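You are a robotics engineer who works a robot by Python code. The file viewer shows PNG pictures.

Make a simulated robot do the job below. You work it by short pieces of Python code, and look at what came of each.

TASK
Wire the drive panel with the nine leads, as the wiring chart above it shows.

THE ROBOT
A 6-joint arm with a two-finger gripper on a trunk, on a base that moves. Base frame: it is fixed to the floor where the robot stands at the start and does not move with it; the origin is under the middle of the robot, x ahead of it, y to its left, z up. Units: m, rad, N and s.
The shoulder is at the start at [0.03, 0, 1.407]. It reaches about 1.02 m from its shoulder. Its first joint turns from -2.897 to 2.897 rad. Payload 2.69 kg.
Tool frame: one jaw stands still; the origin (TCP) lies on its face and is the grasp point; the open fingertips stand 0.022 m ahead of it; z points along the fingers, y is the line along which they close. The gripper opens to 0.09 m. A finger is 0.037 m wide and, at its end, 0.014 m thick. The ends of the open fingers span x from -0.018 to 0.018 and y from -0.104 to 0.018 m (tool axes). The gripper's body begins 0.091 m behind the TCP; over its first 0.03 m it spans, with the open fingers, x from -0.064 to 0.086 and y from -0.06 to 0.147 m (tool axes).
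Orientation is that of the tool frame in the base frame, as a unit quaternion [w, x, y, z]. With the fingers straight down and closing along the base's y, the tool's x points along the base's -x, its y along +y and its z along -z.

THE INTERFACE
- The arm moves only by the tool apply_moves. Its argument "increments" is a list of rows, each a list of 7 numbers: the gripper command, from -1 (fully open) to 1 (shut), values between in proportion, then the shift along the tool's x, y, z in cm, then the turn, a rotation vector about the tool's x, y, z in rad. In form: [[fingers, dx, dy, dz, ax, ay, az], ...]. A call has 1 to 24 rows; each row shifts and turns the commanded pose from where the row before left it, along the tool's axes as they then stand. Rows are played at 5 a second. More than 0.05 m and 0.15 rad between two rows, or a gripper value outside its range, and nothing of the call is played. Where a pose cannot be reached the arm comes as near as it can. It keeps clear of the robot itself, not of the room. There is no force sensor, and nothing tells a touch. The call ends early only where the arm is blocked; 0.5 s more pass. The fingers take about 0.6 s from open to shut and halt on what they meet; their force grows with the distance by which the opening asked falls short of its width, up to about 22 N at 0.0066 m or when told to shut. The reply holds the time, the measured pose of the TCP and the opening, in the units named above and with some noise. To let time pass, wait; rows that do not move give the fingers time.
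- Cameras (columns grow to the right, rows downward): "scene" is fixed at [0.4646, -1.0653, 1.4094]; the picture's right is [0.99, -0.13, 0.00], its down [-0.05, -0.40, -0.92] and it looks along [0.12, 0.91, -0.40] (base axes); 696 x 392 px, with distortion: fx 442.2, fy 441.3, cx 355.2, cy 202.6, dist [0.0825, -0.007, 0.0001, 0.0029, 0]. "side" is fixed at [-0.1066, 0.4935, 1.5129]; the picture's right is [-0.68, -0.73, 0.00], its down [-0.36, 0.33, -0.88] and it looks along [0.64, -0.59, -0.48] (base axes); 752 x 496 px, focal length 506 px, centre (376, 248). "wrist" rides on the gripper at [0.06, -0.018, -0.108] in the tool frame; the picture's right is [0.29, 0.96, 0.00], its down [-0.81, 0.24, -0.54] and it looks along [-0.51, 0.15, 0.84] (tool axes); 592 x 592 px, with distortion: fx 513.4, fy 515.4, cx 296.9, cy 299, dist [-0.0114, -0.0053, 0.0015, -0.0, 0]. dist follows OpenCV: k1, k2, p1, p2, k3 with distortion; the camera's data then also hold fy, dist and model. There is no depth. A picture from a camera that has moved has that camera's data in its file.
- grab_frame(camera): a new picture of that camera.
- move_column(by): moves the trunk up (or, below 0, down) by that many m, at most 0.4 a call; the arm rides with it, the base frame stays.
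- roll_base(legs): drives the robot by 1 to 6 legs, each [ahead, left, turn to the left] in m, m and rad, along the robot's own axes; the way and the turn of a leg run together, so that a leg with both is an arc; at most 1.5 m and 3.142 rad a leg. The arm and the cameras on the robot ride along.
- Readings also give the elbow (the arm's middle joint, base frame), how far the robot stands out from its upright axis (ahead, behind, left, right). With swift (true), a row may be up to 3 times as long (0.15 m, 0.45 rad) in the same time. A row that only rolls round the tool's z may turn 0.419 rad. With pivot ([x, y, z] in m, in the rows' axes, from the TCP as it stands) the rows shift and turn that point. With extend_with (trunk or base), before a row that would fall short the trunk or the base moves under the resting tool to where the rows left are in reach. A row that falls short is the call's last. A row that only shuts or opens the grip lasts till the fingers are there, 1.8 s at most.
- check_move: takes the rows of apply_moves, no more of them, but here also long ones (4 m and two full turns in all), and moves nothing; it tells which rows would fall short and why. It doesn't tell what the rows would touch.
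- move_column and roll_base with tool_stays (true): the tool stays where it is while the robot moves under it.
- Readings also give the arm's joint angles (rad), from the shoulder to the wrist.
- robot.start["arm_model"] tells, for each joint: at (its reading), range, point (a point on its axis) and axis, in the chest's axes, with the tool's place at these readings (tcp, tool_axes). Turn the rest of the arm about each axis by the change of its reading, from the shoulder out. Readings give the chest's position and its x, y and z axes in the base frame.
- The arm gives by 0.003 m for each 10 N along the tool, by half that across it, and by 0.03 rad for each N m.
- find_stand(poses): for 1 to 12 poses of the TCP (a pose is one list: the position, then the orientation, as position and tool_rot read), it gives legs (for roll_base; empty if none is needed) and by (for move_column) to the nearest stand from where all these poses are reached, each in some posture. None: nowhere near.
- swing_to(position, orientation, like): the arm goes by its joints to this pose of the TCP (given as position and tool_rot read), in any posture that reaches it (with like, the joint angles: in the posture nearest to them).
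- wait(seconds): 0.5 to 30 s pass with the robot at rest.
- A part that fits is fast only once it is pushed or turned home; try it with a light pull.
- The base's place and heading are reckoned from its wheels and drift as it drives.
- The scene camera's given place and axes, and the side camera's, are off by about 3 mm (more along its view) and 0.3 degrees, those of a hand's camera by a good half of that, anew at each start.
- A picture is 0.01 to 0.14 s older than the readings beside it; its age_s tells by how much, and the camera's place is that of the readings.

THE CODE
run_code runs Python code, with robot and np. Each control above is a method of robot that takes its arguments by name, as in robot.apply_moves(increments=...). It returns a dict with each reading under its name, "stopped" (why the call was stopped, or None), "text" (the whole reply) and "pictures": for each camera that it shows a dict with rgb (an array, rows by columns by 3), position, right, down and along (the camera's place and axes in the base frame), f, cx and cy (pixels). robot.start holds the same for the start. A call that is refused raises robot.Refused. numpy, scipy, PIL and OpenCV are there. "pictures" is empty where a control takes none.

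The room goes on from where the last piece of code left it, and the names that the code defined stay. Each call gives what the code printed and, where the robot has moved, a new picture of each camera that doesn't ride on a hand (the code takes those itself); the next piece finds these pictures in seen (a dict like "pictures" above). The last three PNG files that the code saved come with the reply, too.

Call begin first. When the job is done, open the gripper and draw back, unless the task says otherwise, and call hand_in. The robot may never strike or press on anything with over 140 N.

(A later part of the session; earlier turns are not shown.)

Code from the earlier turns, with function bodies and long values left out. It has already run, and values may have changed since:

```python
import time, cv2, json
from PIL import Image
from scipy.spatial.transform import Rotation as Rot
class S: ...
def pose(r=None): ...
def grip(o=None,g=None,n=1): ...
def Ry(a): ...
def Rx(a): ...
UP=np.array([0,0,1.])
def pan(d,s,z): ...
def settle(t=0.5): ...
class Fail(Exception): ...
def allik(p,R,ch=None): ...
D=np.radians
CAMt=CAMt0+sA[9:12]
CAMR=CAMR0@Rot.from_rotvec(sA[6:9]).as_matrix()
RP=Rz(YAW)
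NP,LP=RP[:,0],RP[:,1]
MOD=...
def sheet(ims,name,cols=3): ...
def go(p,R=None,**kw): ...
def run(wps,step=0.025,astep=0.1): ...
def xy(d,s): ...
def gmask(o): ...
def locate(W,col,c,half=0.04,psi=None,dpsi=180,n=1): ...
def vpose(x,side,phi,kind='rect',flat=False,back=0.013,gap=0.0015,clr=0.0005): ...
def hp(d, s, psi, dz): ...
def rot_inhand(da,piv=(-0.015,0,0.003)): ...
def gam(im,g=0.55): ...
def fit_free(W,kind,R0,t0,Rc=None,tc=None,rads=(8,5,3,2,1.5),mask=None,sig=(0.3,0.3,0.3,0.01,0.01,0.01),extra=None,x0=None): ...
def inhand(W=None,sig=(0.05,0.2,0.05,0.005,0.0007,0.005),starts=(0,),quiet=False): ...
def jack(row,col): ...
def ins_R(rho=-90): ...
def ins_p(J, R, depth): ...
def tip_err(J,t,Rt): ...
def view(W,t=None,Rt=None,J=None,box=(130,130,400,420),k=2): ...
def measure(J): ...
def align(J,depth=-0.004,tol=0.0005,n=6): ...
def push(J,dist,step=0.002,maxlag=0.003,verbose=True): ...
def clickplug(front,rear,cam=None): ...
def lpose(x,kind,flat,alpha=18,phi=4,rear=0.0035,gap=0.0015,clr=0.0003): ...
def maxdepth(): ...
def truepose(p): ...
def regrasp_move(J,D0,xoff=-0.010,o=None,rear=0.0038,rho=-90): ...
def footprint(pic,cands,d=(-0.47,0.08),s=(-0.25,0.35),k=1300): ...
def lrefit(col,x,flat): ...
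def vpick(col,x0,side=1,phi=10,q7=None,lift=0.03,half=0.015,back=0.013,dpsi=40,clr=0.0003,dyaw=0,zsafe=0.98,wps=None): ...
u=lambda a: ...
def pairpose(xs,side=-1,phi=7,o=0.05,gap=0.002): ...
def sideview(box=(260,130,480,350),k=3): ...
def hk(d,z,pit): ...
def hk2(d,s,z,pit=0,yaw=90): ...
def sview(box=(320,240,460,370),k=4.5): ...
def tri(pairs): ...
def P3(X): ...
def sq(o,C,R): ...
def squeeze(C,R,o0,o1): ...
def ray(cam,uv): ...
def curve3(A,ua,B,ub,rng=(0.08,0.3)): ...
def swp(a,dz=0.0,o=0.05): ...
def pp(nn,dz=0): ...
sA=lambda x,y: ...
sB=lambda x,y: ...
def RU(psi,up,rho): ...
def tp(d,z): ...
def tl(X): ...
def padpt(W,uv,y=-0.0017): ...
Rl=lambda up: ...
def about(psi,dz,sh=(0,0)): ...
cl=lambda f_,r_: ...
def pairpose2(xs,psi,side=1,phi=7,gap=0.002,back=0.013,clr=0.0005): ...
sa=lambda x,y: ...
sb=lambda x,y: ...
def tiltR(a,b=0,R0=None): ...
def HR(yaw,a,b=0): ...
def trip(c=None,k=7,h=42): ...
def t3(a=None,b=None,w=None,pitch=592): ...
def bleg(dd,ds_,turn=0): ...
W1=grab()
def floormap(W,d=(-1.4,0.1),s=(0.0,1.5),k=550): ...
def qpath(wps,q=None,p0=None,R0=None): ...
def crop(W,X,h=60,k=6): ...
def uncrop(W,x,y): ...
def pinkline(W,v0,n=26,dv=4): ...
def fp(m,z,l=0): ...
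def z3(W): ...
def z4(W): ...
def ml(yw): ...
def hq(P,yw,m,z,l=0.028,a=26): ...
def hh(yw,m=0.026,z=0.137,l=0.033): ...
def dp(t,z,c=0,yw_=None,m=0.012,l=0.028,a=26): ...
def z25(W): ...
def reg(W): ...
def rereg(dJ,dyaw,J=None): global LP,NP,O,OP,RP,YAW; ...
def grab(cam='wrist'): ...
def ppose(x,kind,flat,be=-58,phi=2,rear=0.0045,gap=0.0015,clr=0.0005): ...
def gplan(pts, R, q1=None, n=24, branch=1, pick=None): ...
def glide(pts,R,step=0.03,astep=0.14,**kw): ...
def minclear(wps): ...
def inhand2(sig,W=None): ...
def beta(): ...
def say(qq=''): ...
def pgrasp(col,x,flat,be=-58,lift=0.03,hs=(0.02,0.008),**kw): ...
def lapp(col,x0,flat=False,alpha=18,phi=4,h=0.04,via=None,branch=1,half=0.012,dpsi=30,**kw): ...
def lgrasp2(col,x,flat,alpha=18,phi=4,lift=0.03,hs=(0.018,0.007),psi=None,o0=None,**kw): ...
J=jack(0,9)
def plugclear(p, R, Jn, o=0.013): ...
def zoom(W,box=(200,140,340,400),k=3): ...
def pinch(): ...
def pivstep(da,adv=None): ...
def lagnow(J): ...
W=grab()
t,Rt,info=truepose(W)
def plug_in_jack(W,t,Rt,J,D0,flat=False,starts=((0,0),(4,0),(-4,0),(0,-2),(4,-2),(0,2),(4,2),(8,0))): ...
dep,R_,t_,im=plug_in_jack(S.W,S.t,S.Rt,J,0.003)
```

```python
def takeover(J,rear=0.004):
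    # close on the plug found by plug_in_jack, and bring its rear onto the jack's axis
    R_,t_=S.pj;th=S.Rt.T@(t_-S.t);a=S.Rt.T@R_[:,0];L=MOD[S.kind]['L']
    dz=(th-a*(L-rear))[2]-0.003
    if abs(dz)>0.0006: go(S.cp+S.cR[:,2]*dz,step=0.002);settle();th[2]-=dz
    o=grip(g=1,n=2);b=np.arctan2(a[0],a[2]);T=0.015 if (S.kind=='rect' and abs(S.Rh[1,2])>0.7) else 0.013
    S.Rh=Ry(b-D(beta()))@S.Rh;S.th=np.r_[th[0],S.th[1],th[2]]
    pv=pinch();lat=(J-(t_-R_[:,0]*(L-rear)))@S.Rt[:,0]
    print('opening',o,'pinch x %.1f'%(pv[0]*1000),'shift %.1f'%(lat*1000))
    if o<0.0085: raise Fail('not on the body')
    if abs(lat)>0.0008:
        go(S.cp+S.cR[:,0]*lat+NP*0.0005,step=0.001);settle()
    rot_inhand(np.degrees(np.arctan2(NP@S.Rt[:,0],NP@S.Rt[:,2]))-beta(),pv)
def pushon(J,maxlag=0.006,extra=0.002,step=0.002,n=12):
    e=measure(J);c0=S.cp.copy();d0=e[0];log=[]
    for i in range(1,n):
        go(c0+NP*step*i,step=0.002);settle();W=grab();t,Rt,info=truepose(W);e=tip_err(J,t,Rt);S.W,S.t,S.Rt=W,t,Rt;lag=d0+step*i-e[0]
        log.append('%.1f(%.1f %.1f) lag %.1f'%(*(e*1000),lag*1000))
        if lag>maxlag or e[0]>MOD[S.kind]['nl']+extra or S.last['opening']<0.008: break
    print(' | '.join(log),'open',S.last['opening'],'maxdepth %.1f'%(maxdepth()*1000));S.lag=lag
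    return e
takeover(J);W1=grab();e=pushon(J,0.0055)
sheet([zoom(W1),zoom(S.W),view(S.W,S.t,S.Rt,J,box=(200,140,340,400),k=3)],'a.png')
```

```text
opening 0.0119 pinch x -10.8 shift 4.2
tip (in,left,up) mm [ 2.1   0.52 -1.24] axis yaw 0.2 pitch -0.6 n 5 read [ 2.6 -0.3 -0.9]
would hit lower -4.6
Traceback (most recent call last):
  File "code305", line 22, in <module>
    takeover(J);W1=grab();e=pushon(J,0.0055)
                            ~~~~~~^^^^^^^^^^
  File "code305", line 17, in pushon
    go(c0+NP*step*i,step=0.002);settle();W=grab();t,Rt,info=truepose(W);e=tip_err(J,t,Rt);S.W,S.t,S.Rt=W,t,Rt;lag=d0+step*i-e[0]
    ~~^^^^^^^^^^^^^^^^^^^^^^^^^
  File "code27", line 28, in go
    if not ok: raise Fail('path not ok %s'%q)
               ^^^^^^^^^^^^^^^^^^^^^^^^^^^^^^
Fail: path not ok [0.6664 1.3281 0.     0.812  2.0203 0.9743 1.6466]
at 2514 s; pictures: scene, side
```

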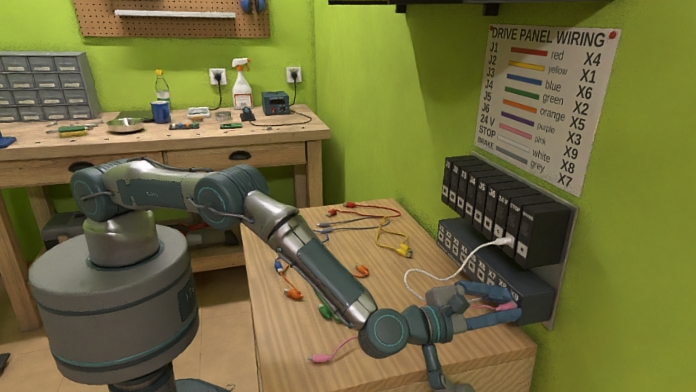

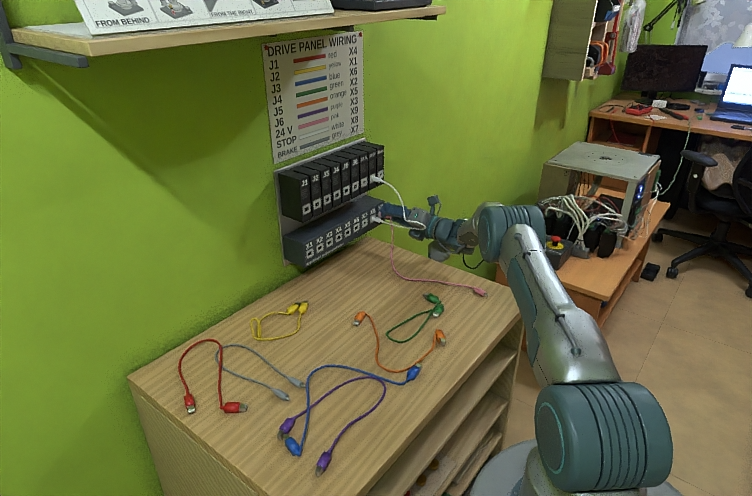

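```python
e=measure(J);print('lag',lagnow(J),'maxdepth',maxdepth(),S.last['opening'],S.pen,(S.cp-J)@RP,(S.t-J)@RP)
dep,R_,t_,im=plug_in_jack(S.W,S.t,S.Rt,J,e[0])
sheet([zoom(W1),zoom(S.W),view(S.W,S.t,S.Rt,J,box=(200,140,340,400),k=3),im],'a.png',cols=4)
```

```text
tip (in,left,up) mm [ 8.21 -1.88  0.08] axis yaw 0.2 pitch -0.4 n 5 read [ 8.3 -1.8  0.2]
lag 6.738781579997607 maxdepth 0.011787699411187994 0.0119 0.004 [-0.0187 -0.0141  0.0015] [-0.0256 -0.014   0.0036]
plug in jack (30, 0.88) depth 9.6 yaw 1.4 pitch 1.8 in tool [-12.1  -6.7  25.1] beta 0.5 side -2.4
at 2515 s; pictures: scene, side, a.png
```

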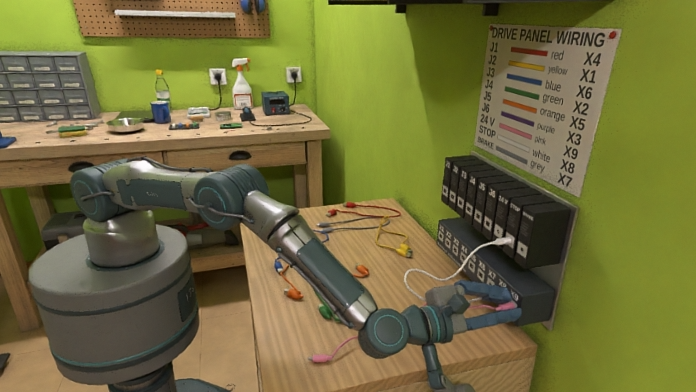

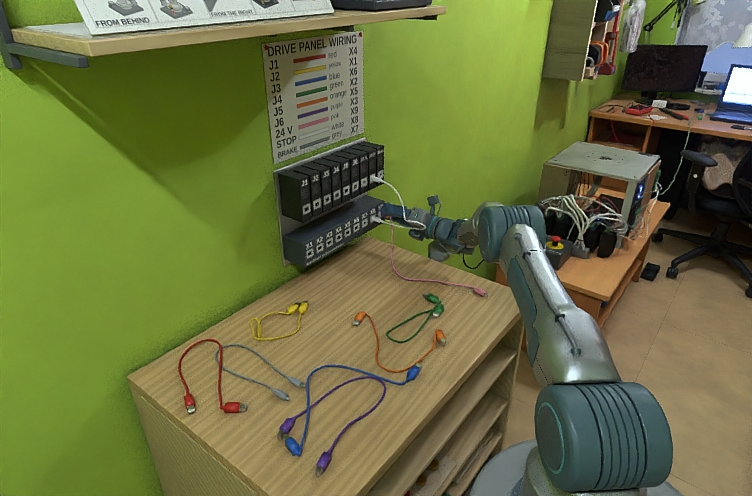

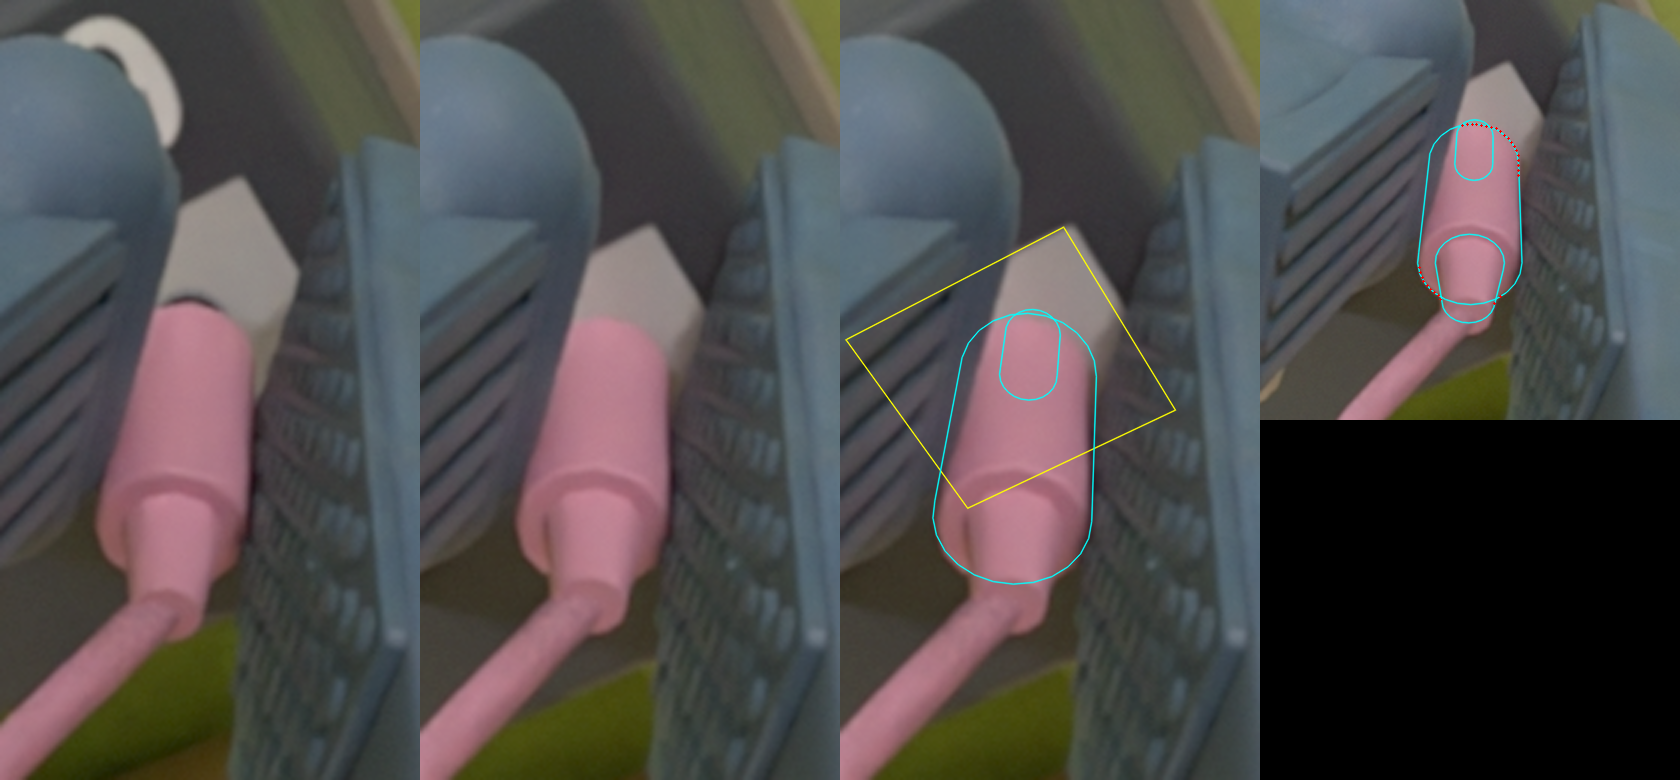

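```python
S.pen=0.010
def depthread(J,n=1):
    settle();return tip_err(J,*pose())[0]*1000
c0=S.cp.copy();log=[]
for dd in (1.5,-3,-6,-7.5,-8.5,-9.5,-6,-2,0):
    go(c0+NP*dd/1000,step=0.002);log.append((dd,round(depthread(J),1),round(lagnow(J),1)))
print(log,S.last['opening'])
e=measure(J);dep,R_,t_,im=plug_in_jack(S.W,S.t,S.Rt,J,e[0]);Image.fromarray(im).save('a.png')
```

```text
[(1.5, np.float64(8.4), np.float64(8.2)), (-3, np.float64(8.4), np.float64(3.7)), (-6, np.float64(8.1), np.float64(1.0)), (-7.5, np.float64(8.1), np.float64(-0.6)), (-8.5, np.float64(8.0), np.float64(-1.4)), (-9.5, np.float64(7.5), np.float64(-1.9)), (-6, np.float64(7.5), np.float64(1.6)), (-2, np.float64(7.5), np.float64(5.6)), (0, np.float64(8.2), np.float64(6.9))] 0.0119
tip (in,left,up) mm [ 8.3  -1.78  0.46] axis yaw 0.3 pitch -0.5 n 5 read [ 8.2 -2.1  1.6]
plug in jack (26, 0.84) depth 10.0 yaw 1.0 pitch 1.2 in tool [-12.3  -6.5  25.5] beta 0.5 side -1.7
at 2525 s; pictures: scene, side, a.png
```

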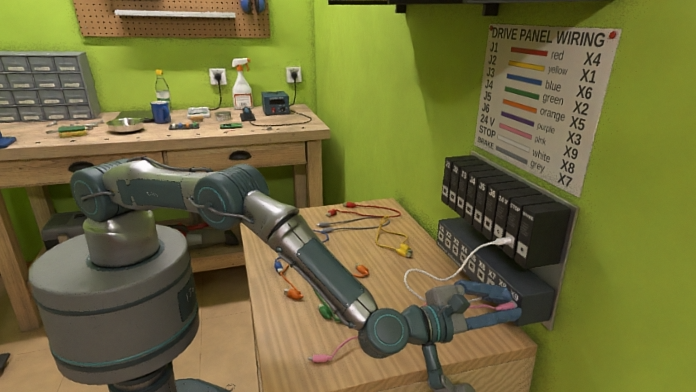

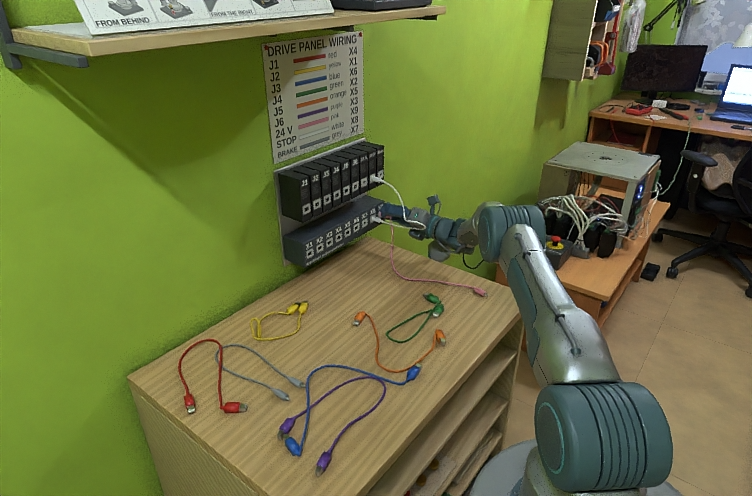

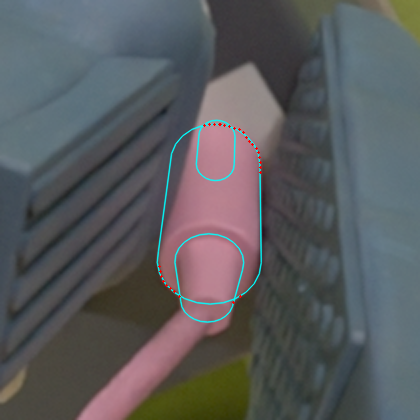

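```python
S.pen=0.004
def leave2(J,back=0.10,side=0.03,o=0.020,up=0.0):
    pen=S.pen;S.pen=0.012
    try:
        go(S.cp-NP*max(lagnow(J)/1000-0.002,0),step=0.002);grip(o,n=3);X=S.cR[:,0];Y=S.cR[:,1]
        run([(S.cp-NP*0.012+X*0.004+Y*0.002,S.cR),(S.cp-NP*0.035+X*side*0.6+Y*0.002,S.cR),(S.cp-NP*0.05+X*side,S.cR),(S.cp-NP*back+X*side*1.5+UP*up,S.cR)],step=0.01);settle()
    finally: S.pen=pen
leave2(J,back=0.09,side=0.035);W=grab();sc=grab('scene');xB=clickplug((312,360.5),(327,360),sc)
sheet([W['rgb'],cv2.resize(sc['rgb'][270:392,280:420],None,fx=5,fy=5,interpolation=cv2.INTER_CUBIC)],'a.png')
```

```text
[-0.377  0.232] 175.0
at 2530 s; pictures: scene, side, a.png
```

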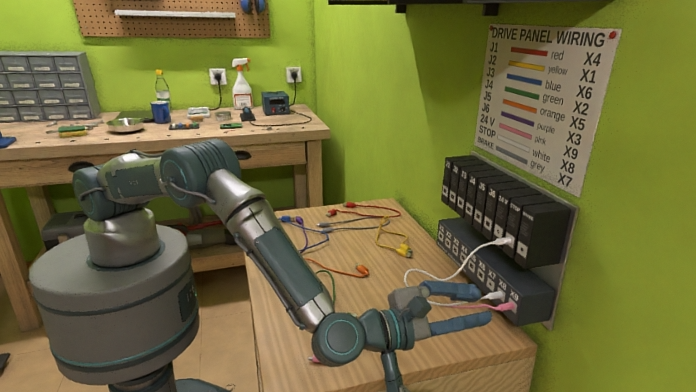

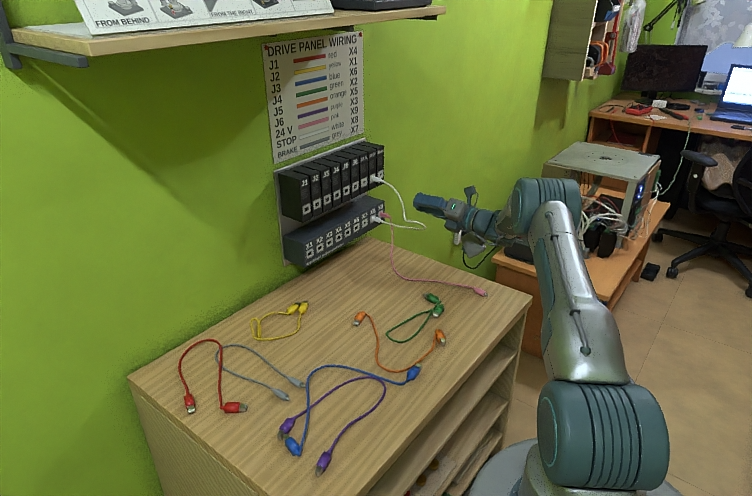

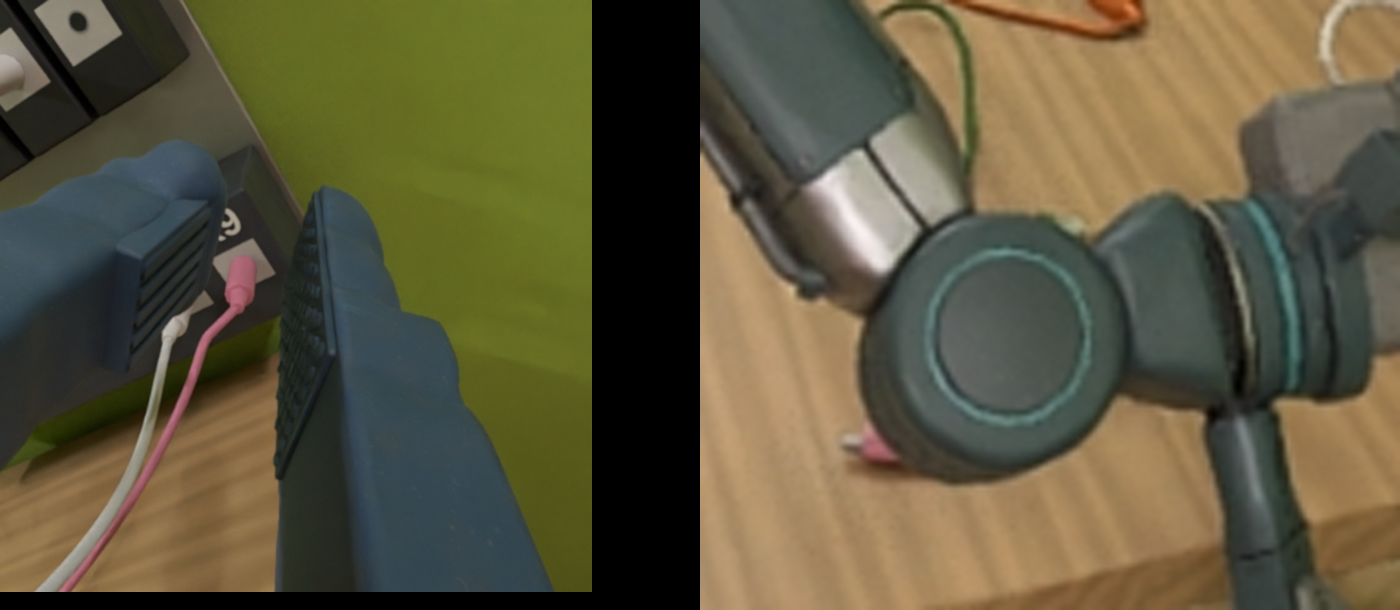

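```python
pg,Rg=vpose(xB,1,15,'barrel')
print([q.round(2) for q in allik(pg,Rg)])
pe,Re=vpose(np.r_[xy(-0.12,0.08),D(15)],1,15,'barrel')
print([q.round(2) for q in allik(pe,Re)])
print([j['range'] for j in robot.start['arm_model']['joints']] if 'joints' in robot.start['arm_model'] else robot.start['arm_model'].keys())
```

```text
[array([ 0.8 ,  0.85,  0.  ,  1.36, -2.92, -1.11,  2.31]), array([ 0.8 ,  0.85,  0.  ,  1.36,  0.22,  1.11, -0.83])]
[array([ 0.25,  0.88,  0.  ,  1.3 ,  2.84, -0.85, -0.32]), array([ 0.25,  0.88,  0.  ,  1.3 , -0.3 ,  0.85,  2.82])]
dict_keys(['at', 'range', 'point', 'axis', 'slides', 'tcp', 'tool_axes'])
at 2530 s; pictures: none, as the robot has not moved
```

```python
grip(0.04)
go(S.cp-NP*0.1+UP*0.03,step=0.03)
ok,wps,q=gplan([pan(-0.34,0.30,1.02),pg+[0,0,0.12]],Rg);print(ok,q.round(2),minclear(wps))
vpick('pink',xB,side=1,phi=15,wps=wps,half=0.012,dpsi=25,back=0.004)
```

```text
True [ 0.8   0.71  0.    1.27  0.2   1.33 -0.78] (np.float64(0.094), 'table')
pink score 1.19 ds [-0.3714  0.2271] psi 176.5 up [(98, 0.77)]
descend [-0.4 -2.   0.3]
opening 0.0076 0.0076 q [ 0.79  0.78  0.    1.4   0.21  1.14 -0.83]
at 2555 s; pictures: scene, side, a.png
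```

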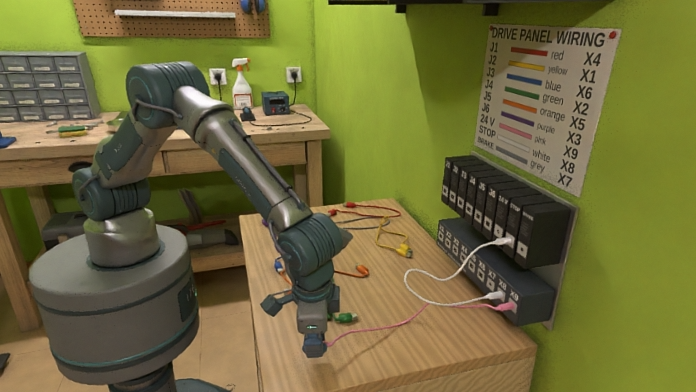

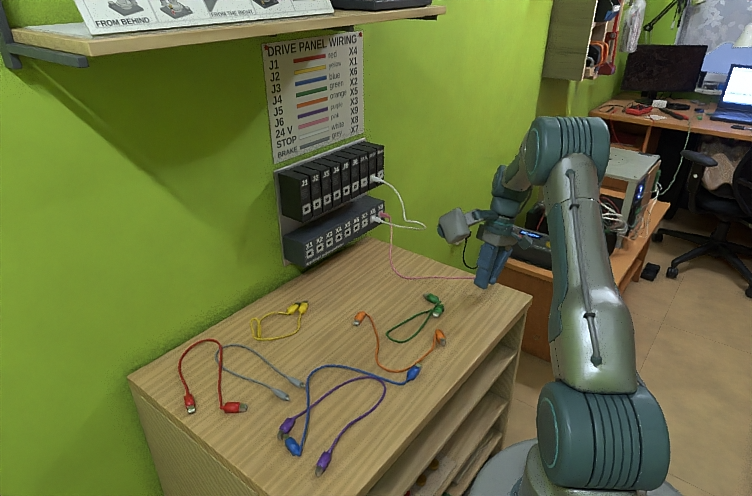

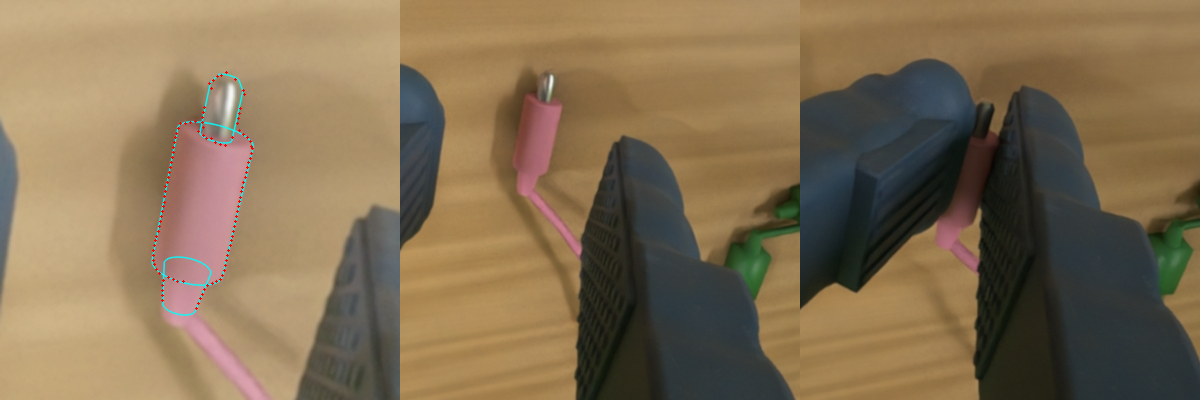

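```python
wps=[hp(-0.36,0.18,145,0.05),hp(-0.31,0.10,105,0.06),hp(-0.22,0.05,62,0.06),hp(-0.125,0.045,22,0.045),hp(-0.115,0.045,22,0.012)]
qpath(wps);print(minclear(wps));run(wps,step=0.012,astep=0.08);settle();W=grab();print(S.last['opening'])
sheet([W['rgb'],cv2.resize(grab('scene')['rgb'][230:392,320:520],None,fx=4,fy=4,interpolation=cv2.INTER_CUBIC)],'a.png')
```

```text
True [-0.354  0.183  0.87 ] [ 0.76  0.65  0.    1.61  0.32  0.95 -0.35] elbow [-0.58 -0.03  1.31] wrist [-0.4   0.23  1.1 ]
True [-0.307  0.107  0.88 ] [0.59 0.5  0.   1.85 0.33 0.65 0.47] elbow [-0.58 -0.09  1.34] wrist [-0.37  0.11  1.11]
True [-0.222  0.057  0.88 ] [ 0.34  0.54  0.    1.77 -0.07  0.57  1.77] elbow [-0.54 -0.13  1.33] wrist [-0.27  0.02  1.11]
True [-0.131  0.049  0.865] [ 0.2   0.78  0.    1.37 -0.29  0.86  2.73] elbow [-0.46 -0.13  1.27] wrist [-0.14 -0.01  1.09]
True [-0.121  0.049  0.832] [ 0.2   0.84  0.    1.34 -0.3   0.83  2.75] elbow [-0.44 -0.13  1.25] wrist [-0.13 -0.01  1.06]
(np.float64(0.01), 'table')
0.0076
at 2564 s; pictures: scene, side, a.png
```

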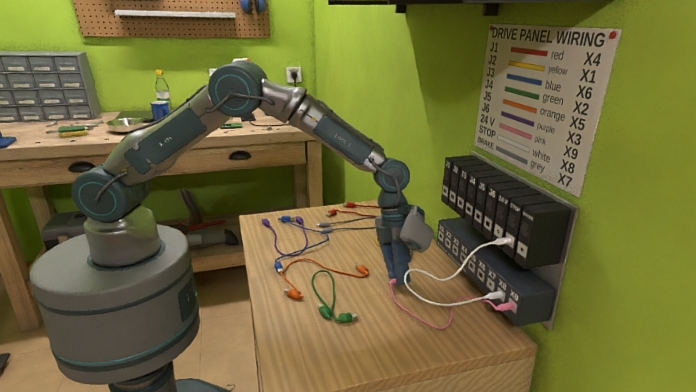

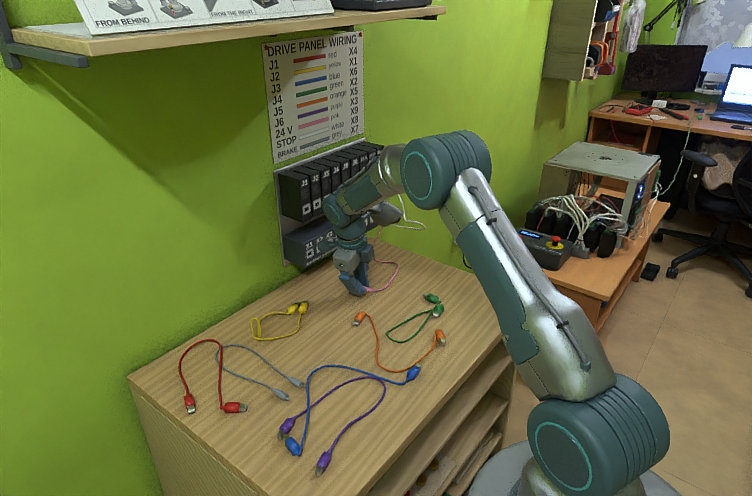

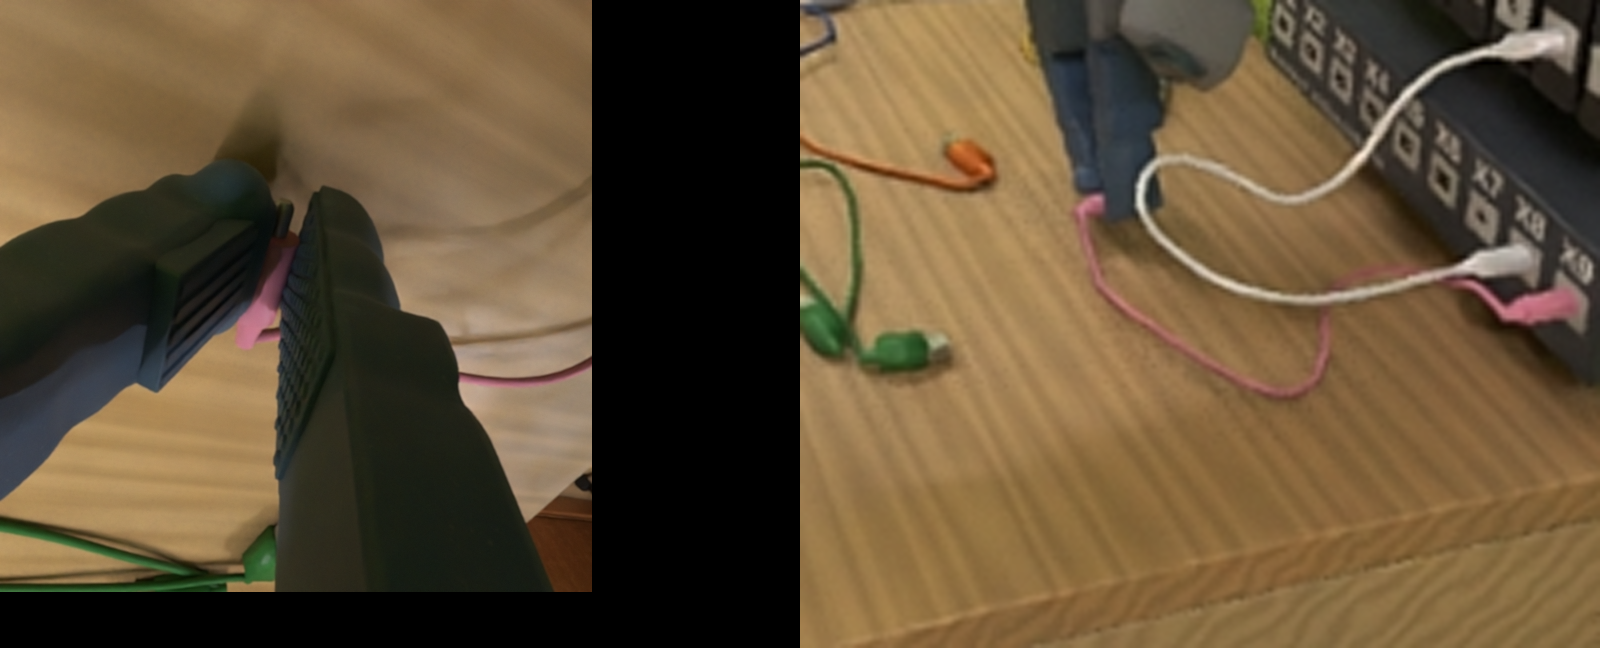

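```python
p,R=hp(-0.115,0.045,22,0.001);go(p,R,step=0.005);settle();grip(0.018,n=3);settle();W1=grab();grip(0.032,n=2);go(S.cp+[0,0,0.055],step=0.012);settle();W=grab()
x,fl,im=locate(W,'pink',xy(-0.115,0.045)-0.013*u(D(22)),0.04,D(22),90)[0]
sheet([W1['rgb'],W['rgb'],im],'a.png')
```

```text
pink score 1.17 ds [-0.1194  0.0385] psi 21.4 up [(86, 0.67)]
at 2570 s; pictures: scene, side, a.png
```

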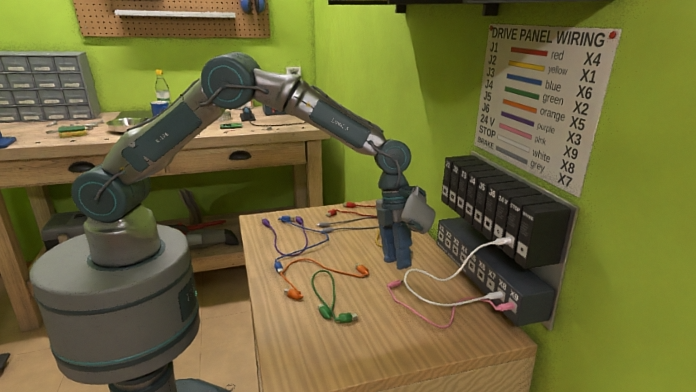

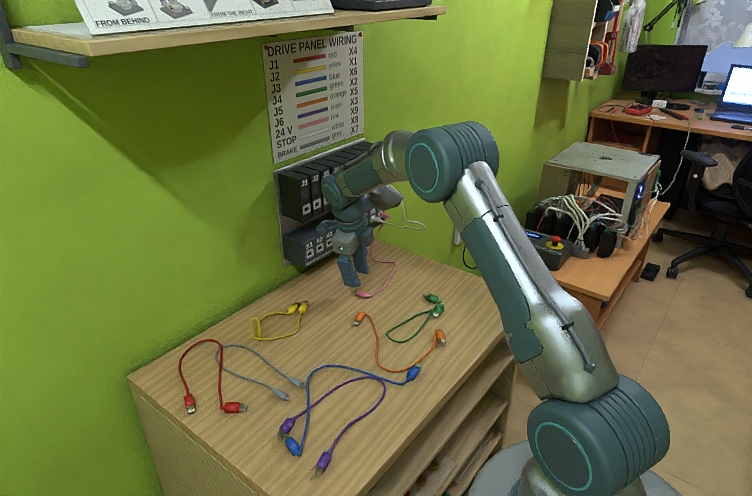

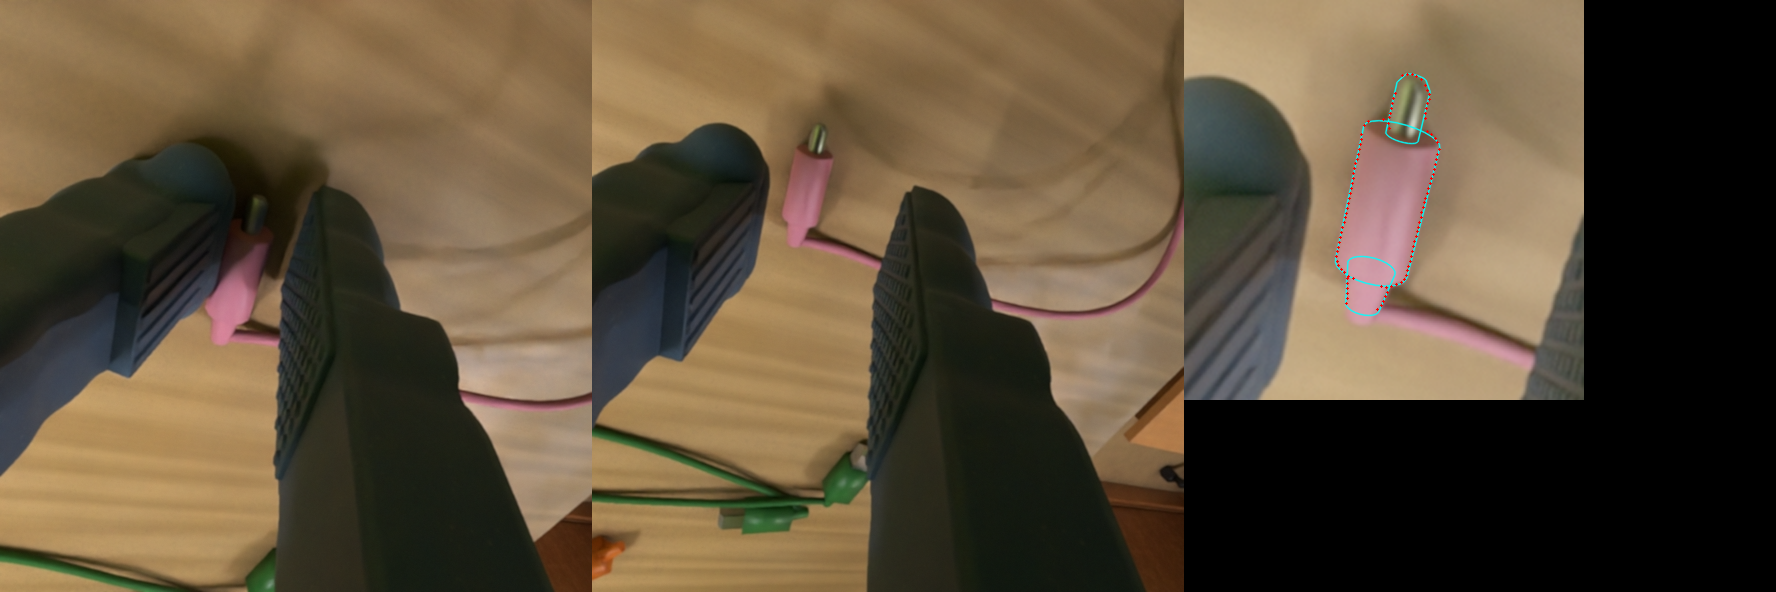

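```python
fpim=footprint(grab('scene'),[lpose(x,'barrel',False,17,4,rear=0.004)],d=(-0.42,0.02),s=(-0.15,0.32))
x,fl=lapp('pink',x,alpha=17,phi=4,rear=0.004,via=[pan(-0.2,0.02,0.98)])
sheet([fpim,S.im,S.W['rgb']],'a.png')
```

```text
pink score 1.22 ds [-0.119   0.0382] psi 22.0 up [(87, 0.9)]
at 2580 s; pictures: scene, side, a.png
```

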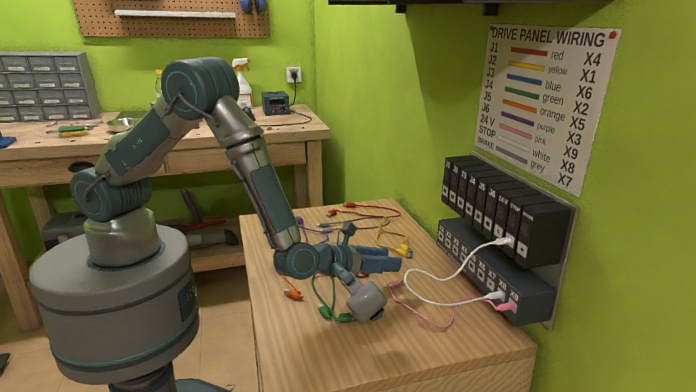

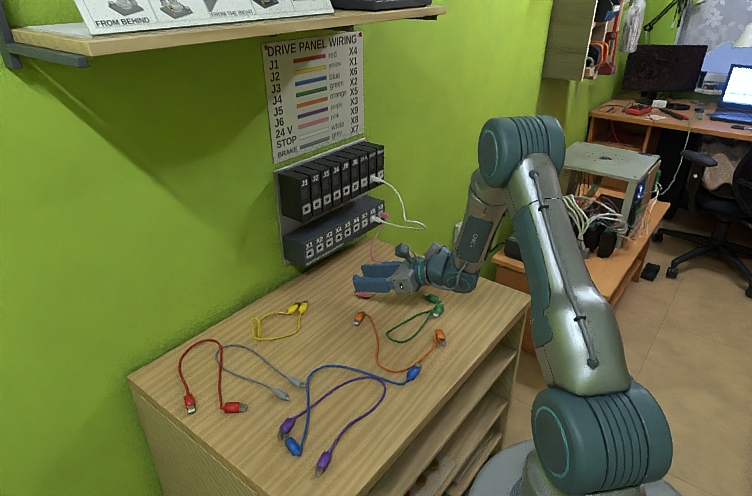

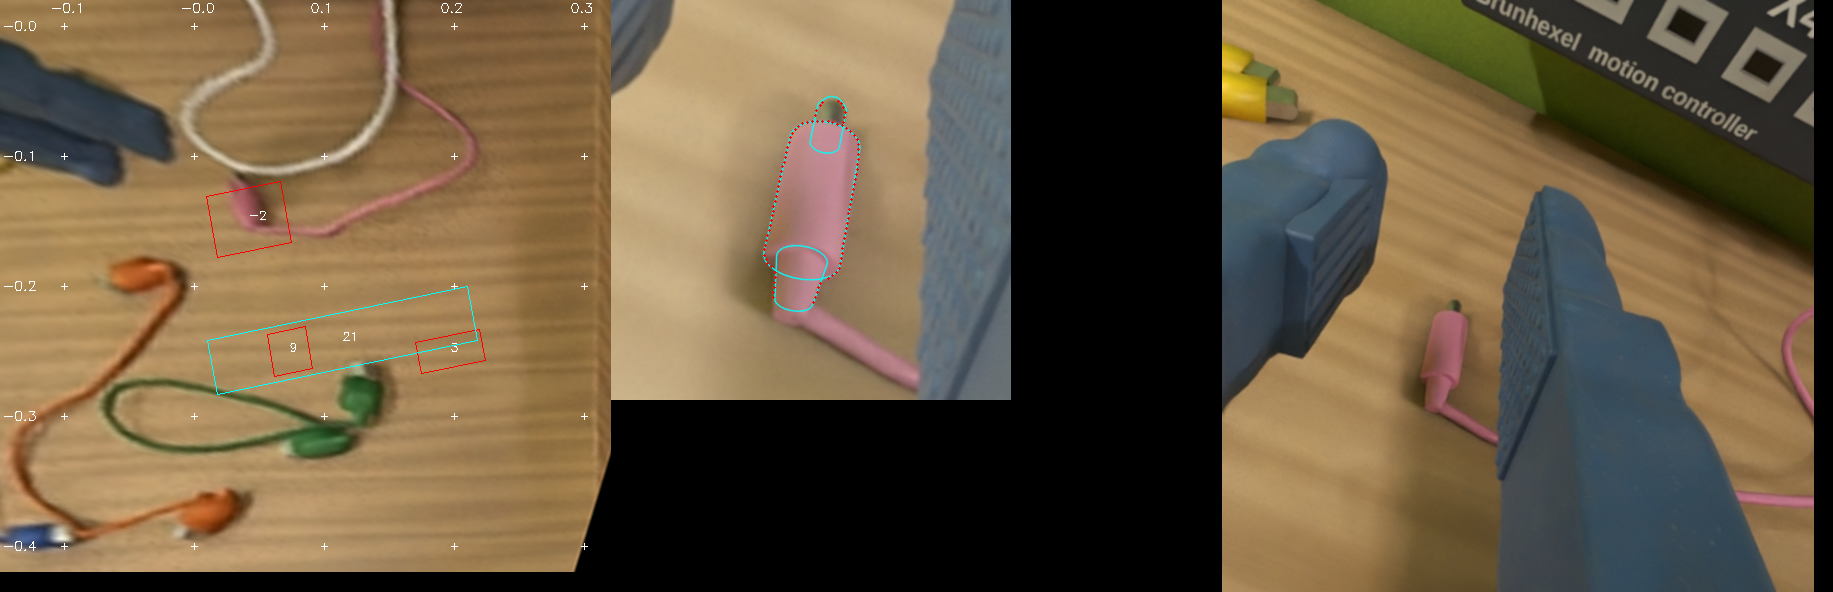

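```python
lgrasp2('pink',x,False,16,5,lift=0.03,hs=(0.016,0.007),rear=0.0035)
```

```text
clearances [ 7. 19.  2.  5.]
 h 0.016 (96, 0.83) moved 1.3 psi 21.8
 h 0.007 (69, 0.59) moved 0.7 psi 21.9
 refit (69, 0.59) need [-0.4 -0.5 -7. ] psi 21.9
 refit (75, 0.62) need [-0.4 -0.1 -0.3] psi 21.8
expected [-11.5  -6.1  23.9] alpha 16.5
opening 0.01 0.01 q [0.55 0.83 0.   1.9  2.09 1.06 0.28]
in hand (37, 0.88) [-11.3  -6.   23.6] alpha 15.8 side -1.4 roll 4.8 open 0.01
maxdepth 3.6
at 2589 s; pictures: scene, side, a.png
```

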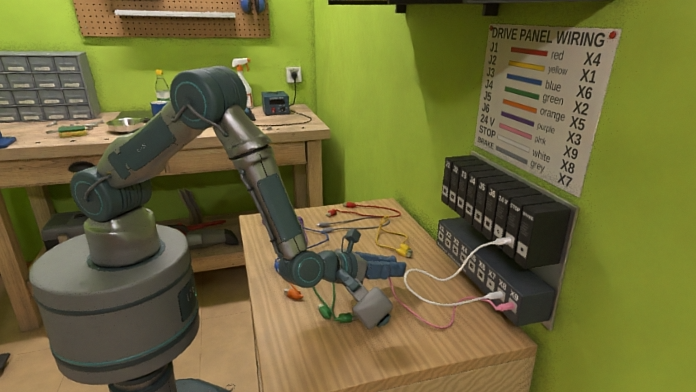

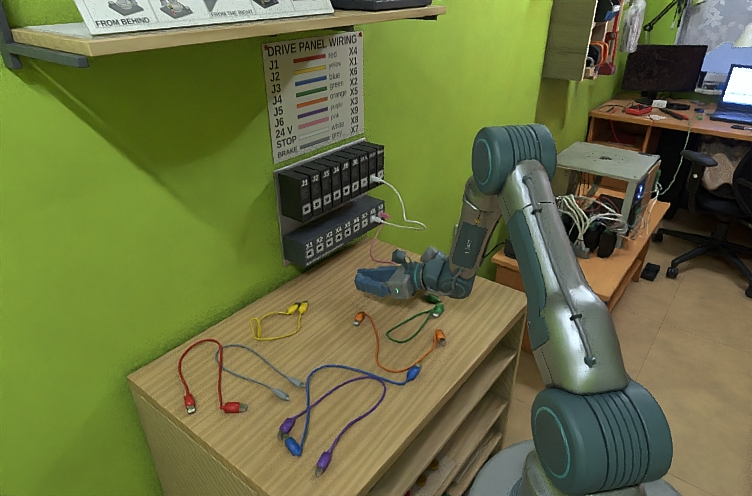

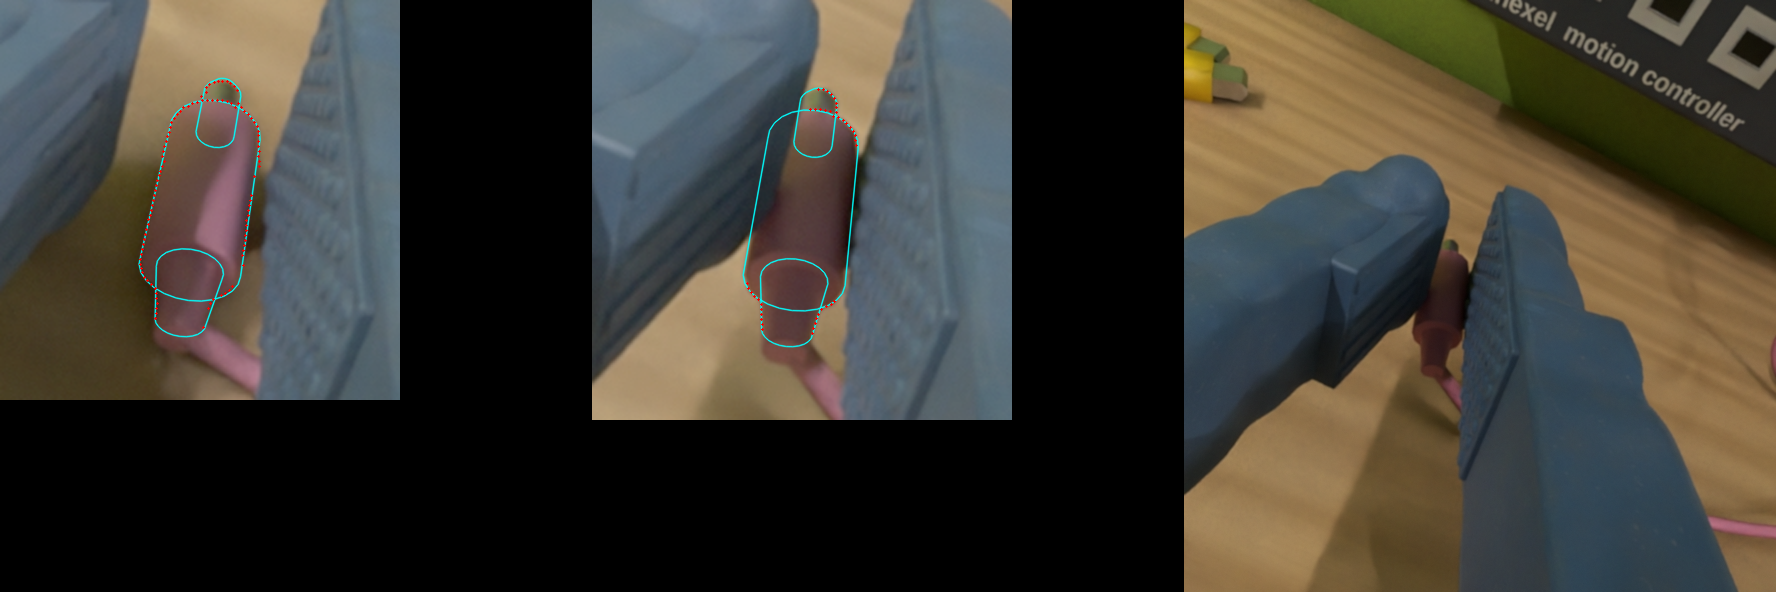

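```python
def bring(J,rho=-90,via=None,step=0.012):
    R=ins_R(rho);wps=via(R) if via else [(S.cp+[0,0,0.08],S.cR),(ins_p(J,R,-0.09)+LP*0.04,R)]
    wps+=[(ins_p(J,R,-0.04),R),(ins_p(J,R,-0.02),R)];run(wps,step=step,astep=0.07);settle()
    if S.last['opening']<0.008: raise Fail('lost')
    im=inhand(sig=(0.05,0.05,0.03,0.001,0.0005,0.0007));print('maxdepth %.1f'%(maxdepth()*1000));e=measure(J)
    sheet([im,S.W['rgb'],view(S.W,S.t,S.Rt,J)],'a.png')
J=jack(1,7)
bring(J,-90,via=lambda R:[(S.cp+[0,0,0.08],S.cR),(ins_p(J,R,-0.09)+LP*0.11+UP*0.0,R),(ins_p(J,R,-0.06)+LP*0.03+UP*0.01,R)])
```

```text
in hand (30, 0.75) [-11.   -6.   23.2] alpha 16.2 side -1.7 roll 4.9 open 0.01
maxdepth 3.1
tip (in,left,up) mm [-20.65   0.97   1.18] axis yaw 0.2 pitch -0.6 n 49 read [-21.5   1.7   2.5]
at 2600 s; pictures: scene, side, a.png
```

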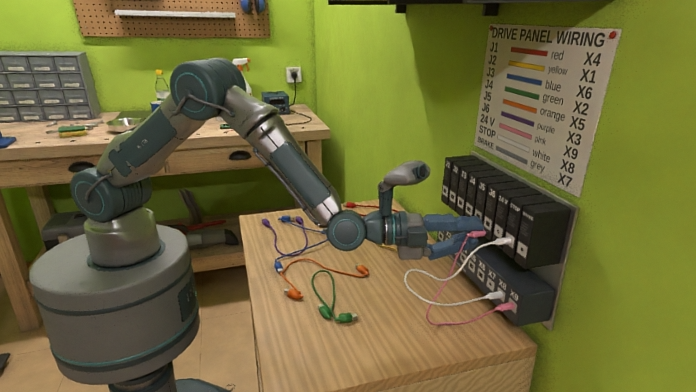

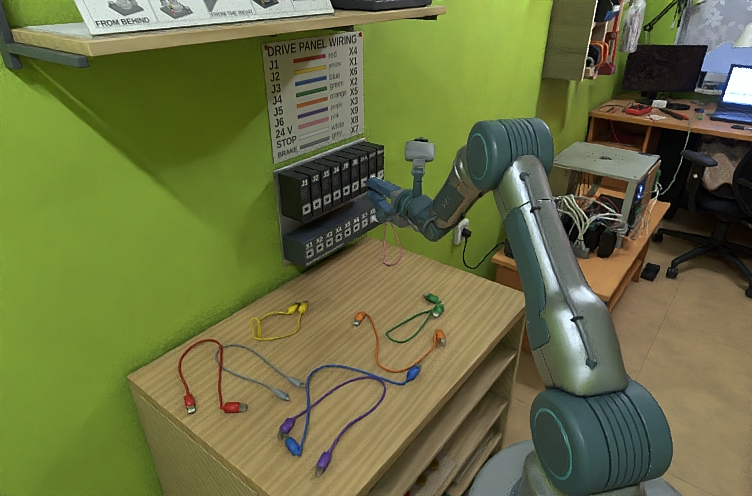

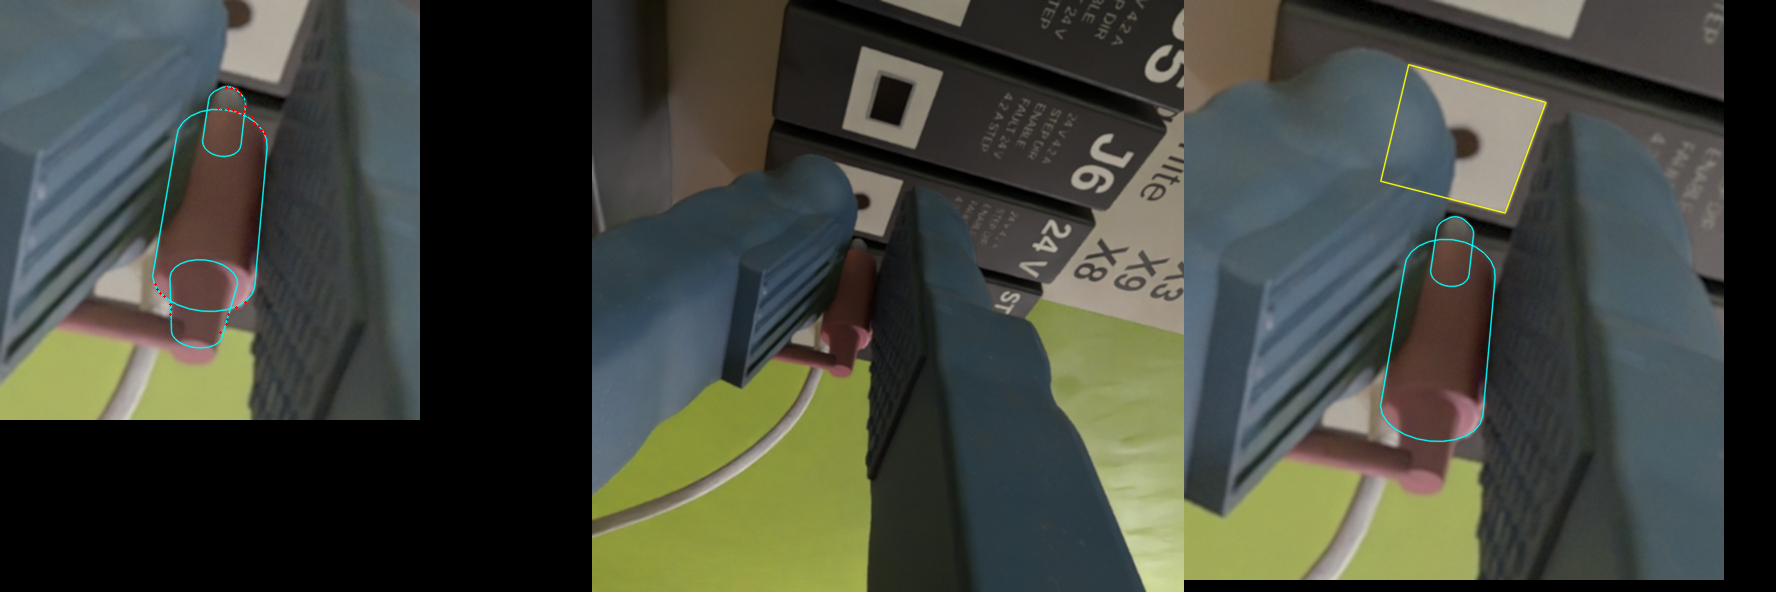

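```python
go(S.cp+NP*0.014,step=0.005);align(J,-0.003,tol=0.0004,n=5);ims=[zoom(S.W)];l0=lagnow(J);print('lag0',l0)
push(J,0.003+maxdepth()+0.0005,maxlag=0.002);e=measure(J);ims.append(zoom(S.W));print(lagnow(J))
for i in range(2):
    pivstep(2.5);e=measure(J);ims.append(zoom(S.W));print('lag %.1f'%lagnow(J),'maxdepth %.1f'%(maxdepth()*1000),S.last['opening'])
    if S.last['opening']<0.009: break
sheet(ims,'a.png',cols=4)
```

```text
tip (in,left,up) mm [-5.36  1.57  2.06] axis yaw 0.3 pitch -0.6 n 46 read [-6.4  1.7  2.4]
tip (in,left,up) mm [-3.28  0.05  0.3 ] axis yaw 0.2 pitch -0.6 n 43 read [-5.1  0.   1.1]
lag0 0.7727329987851725
2:(0.5 0.1 0.2) lag -2.1 open 0.01
tip (in,left,up) mm [-1.09  0.77  0.55] axis yaw 0.2 pitch -0.6 n 46 read [-1.3  0.   1. ]
-1.3348209632434456
tip (in,left,up) mm [ 0.13  0.38 -0.08] axis yaw 0.3 pitch -0.3 n 50 read [-0.7  0.2  0.2]
lag -0.7 maxdepth 4.3 0.01
tip (in,left,up) mm [0.57 0.23 0.23] axis yaw 0.3 pitch -0.6 n 52 read [-0.1 -0.   0.4]
lag 0.1 maxdepth 5.7 0.01
at 2608 s; pictures: scene, side, a.png
```

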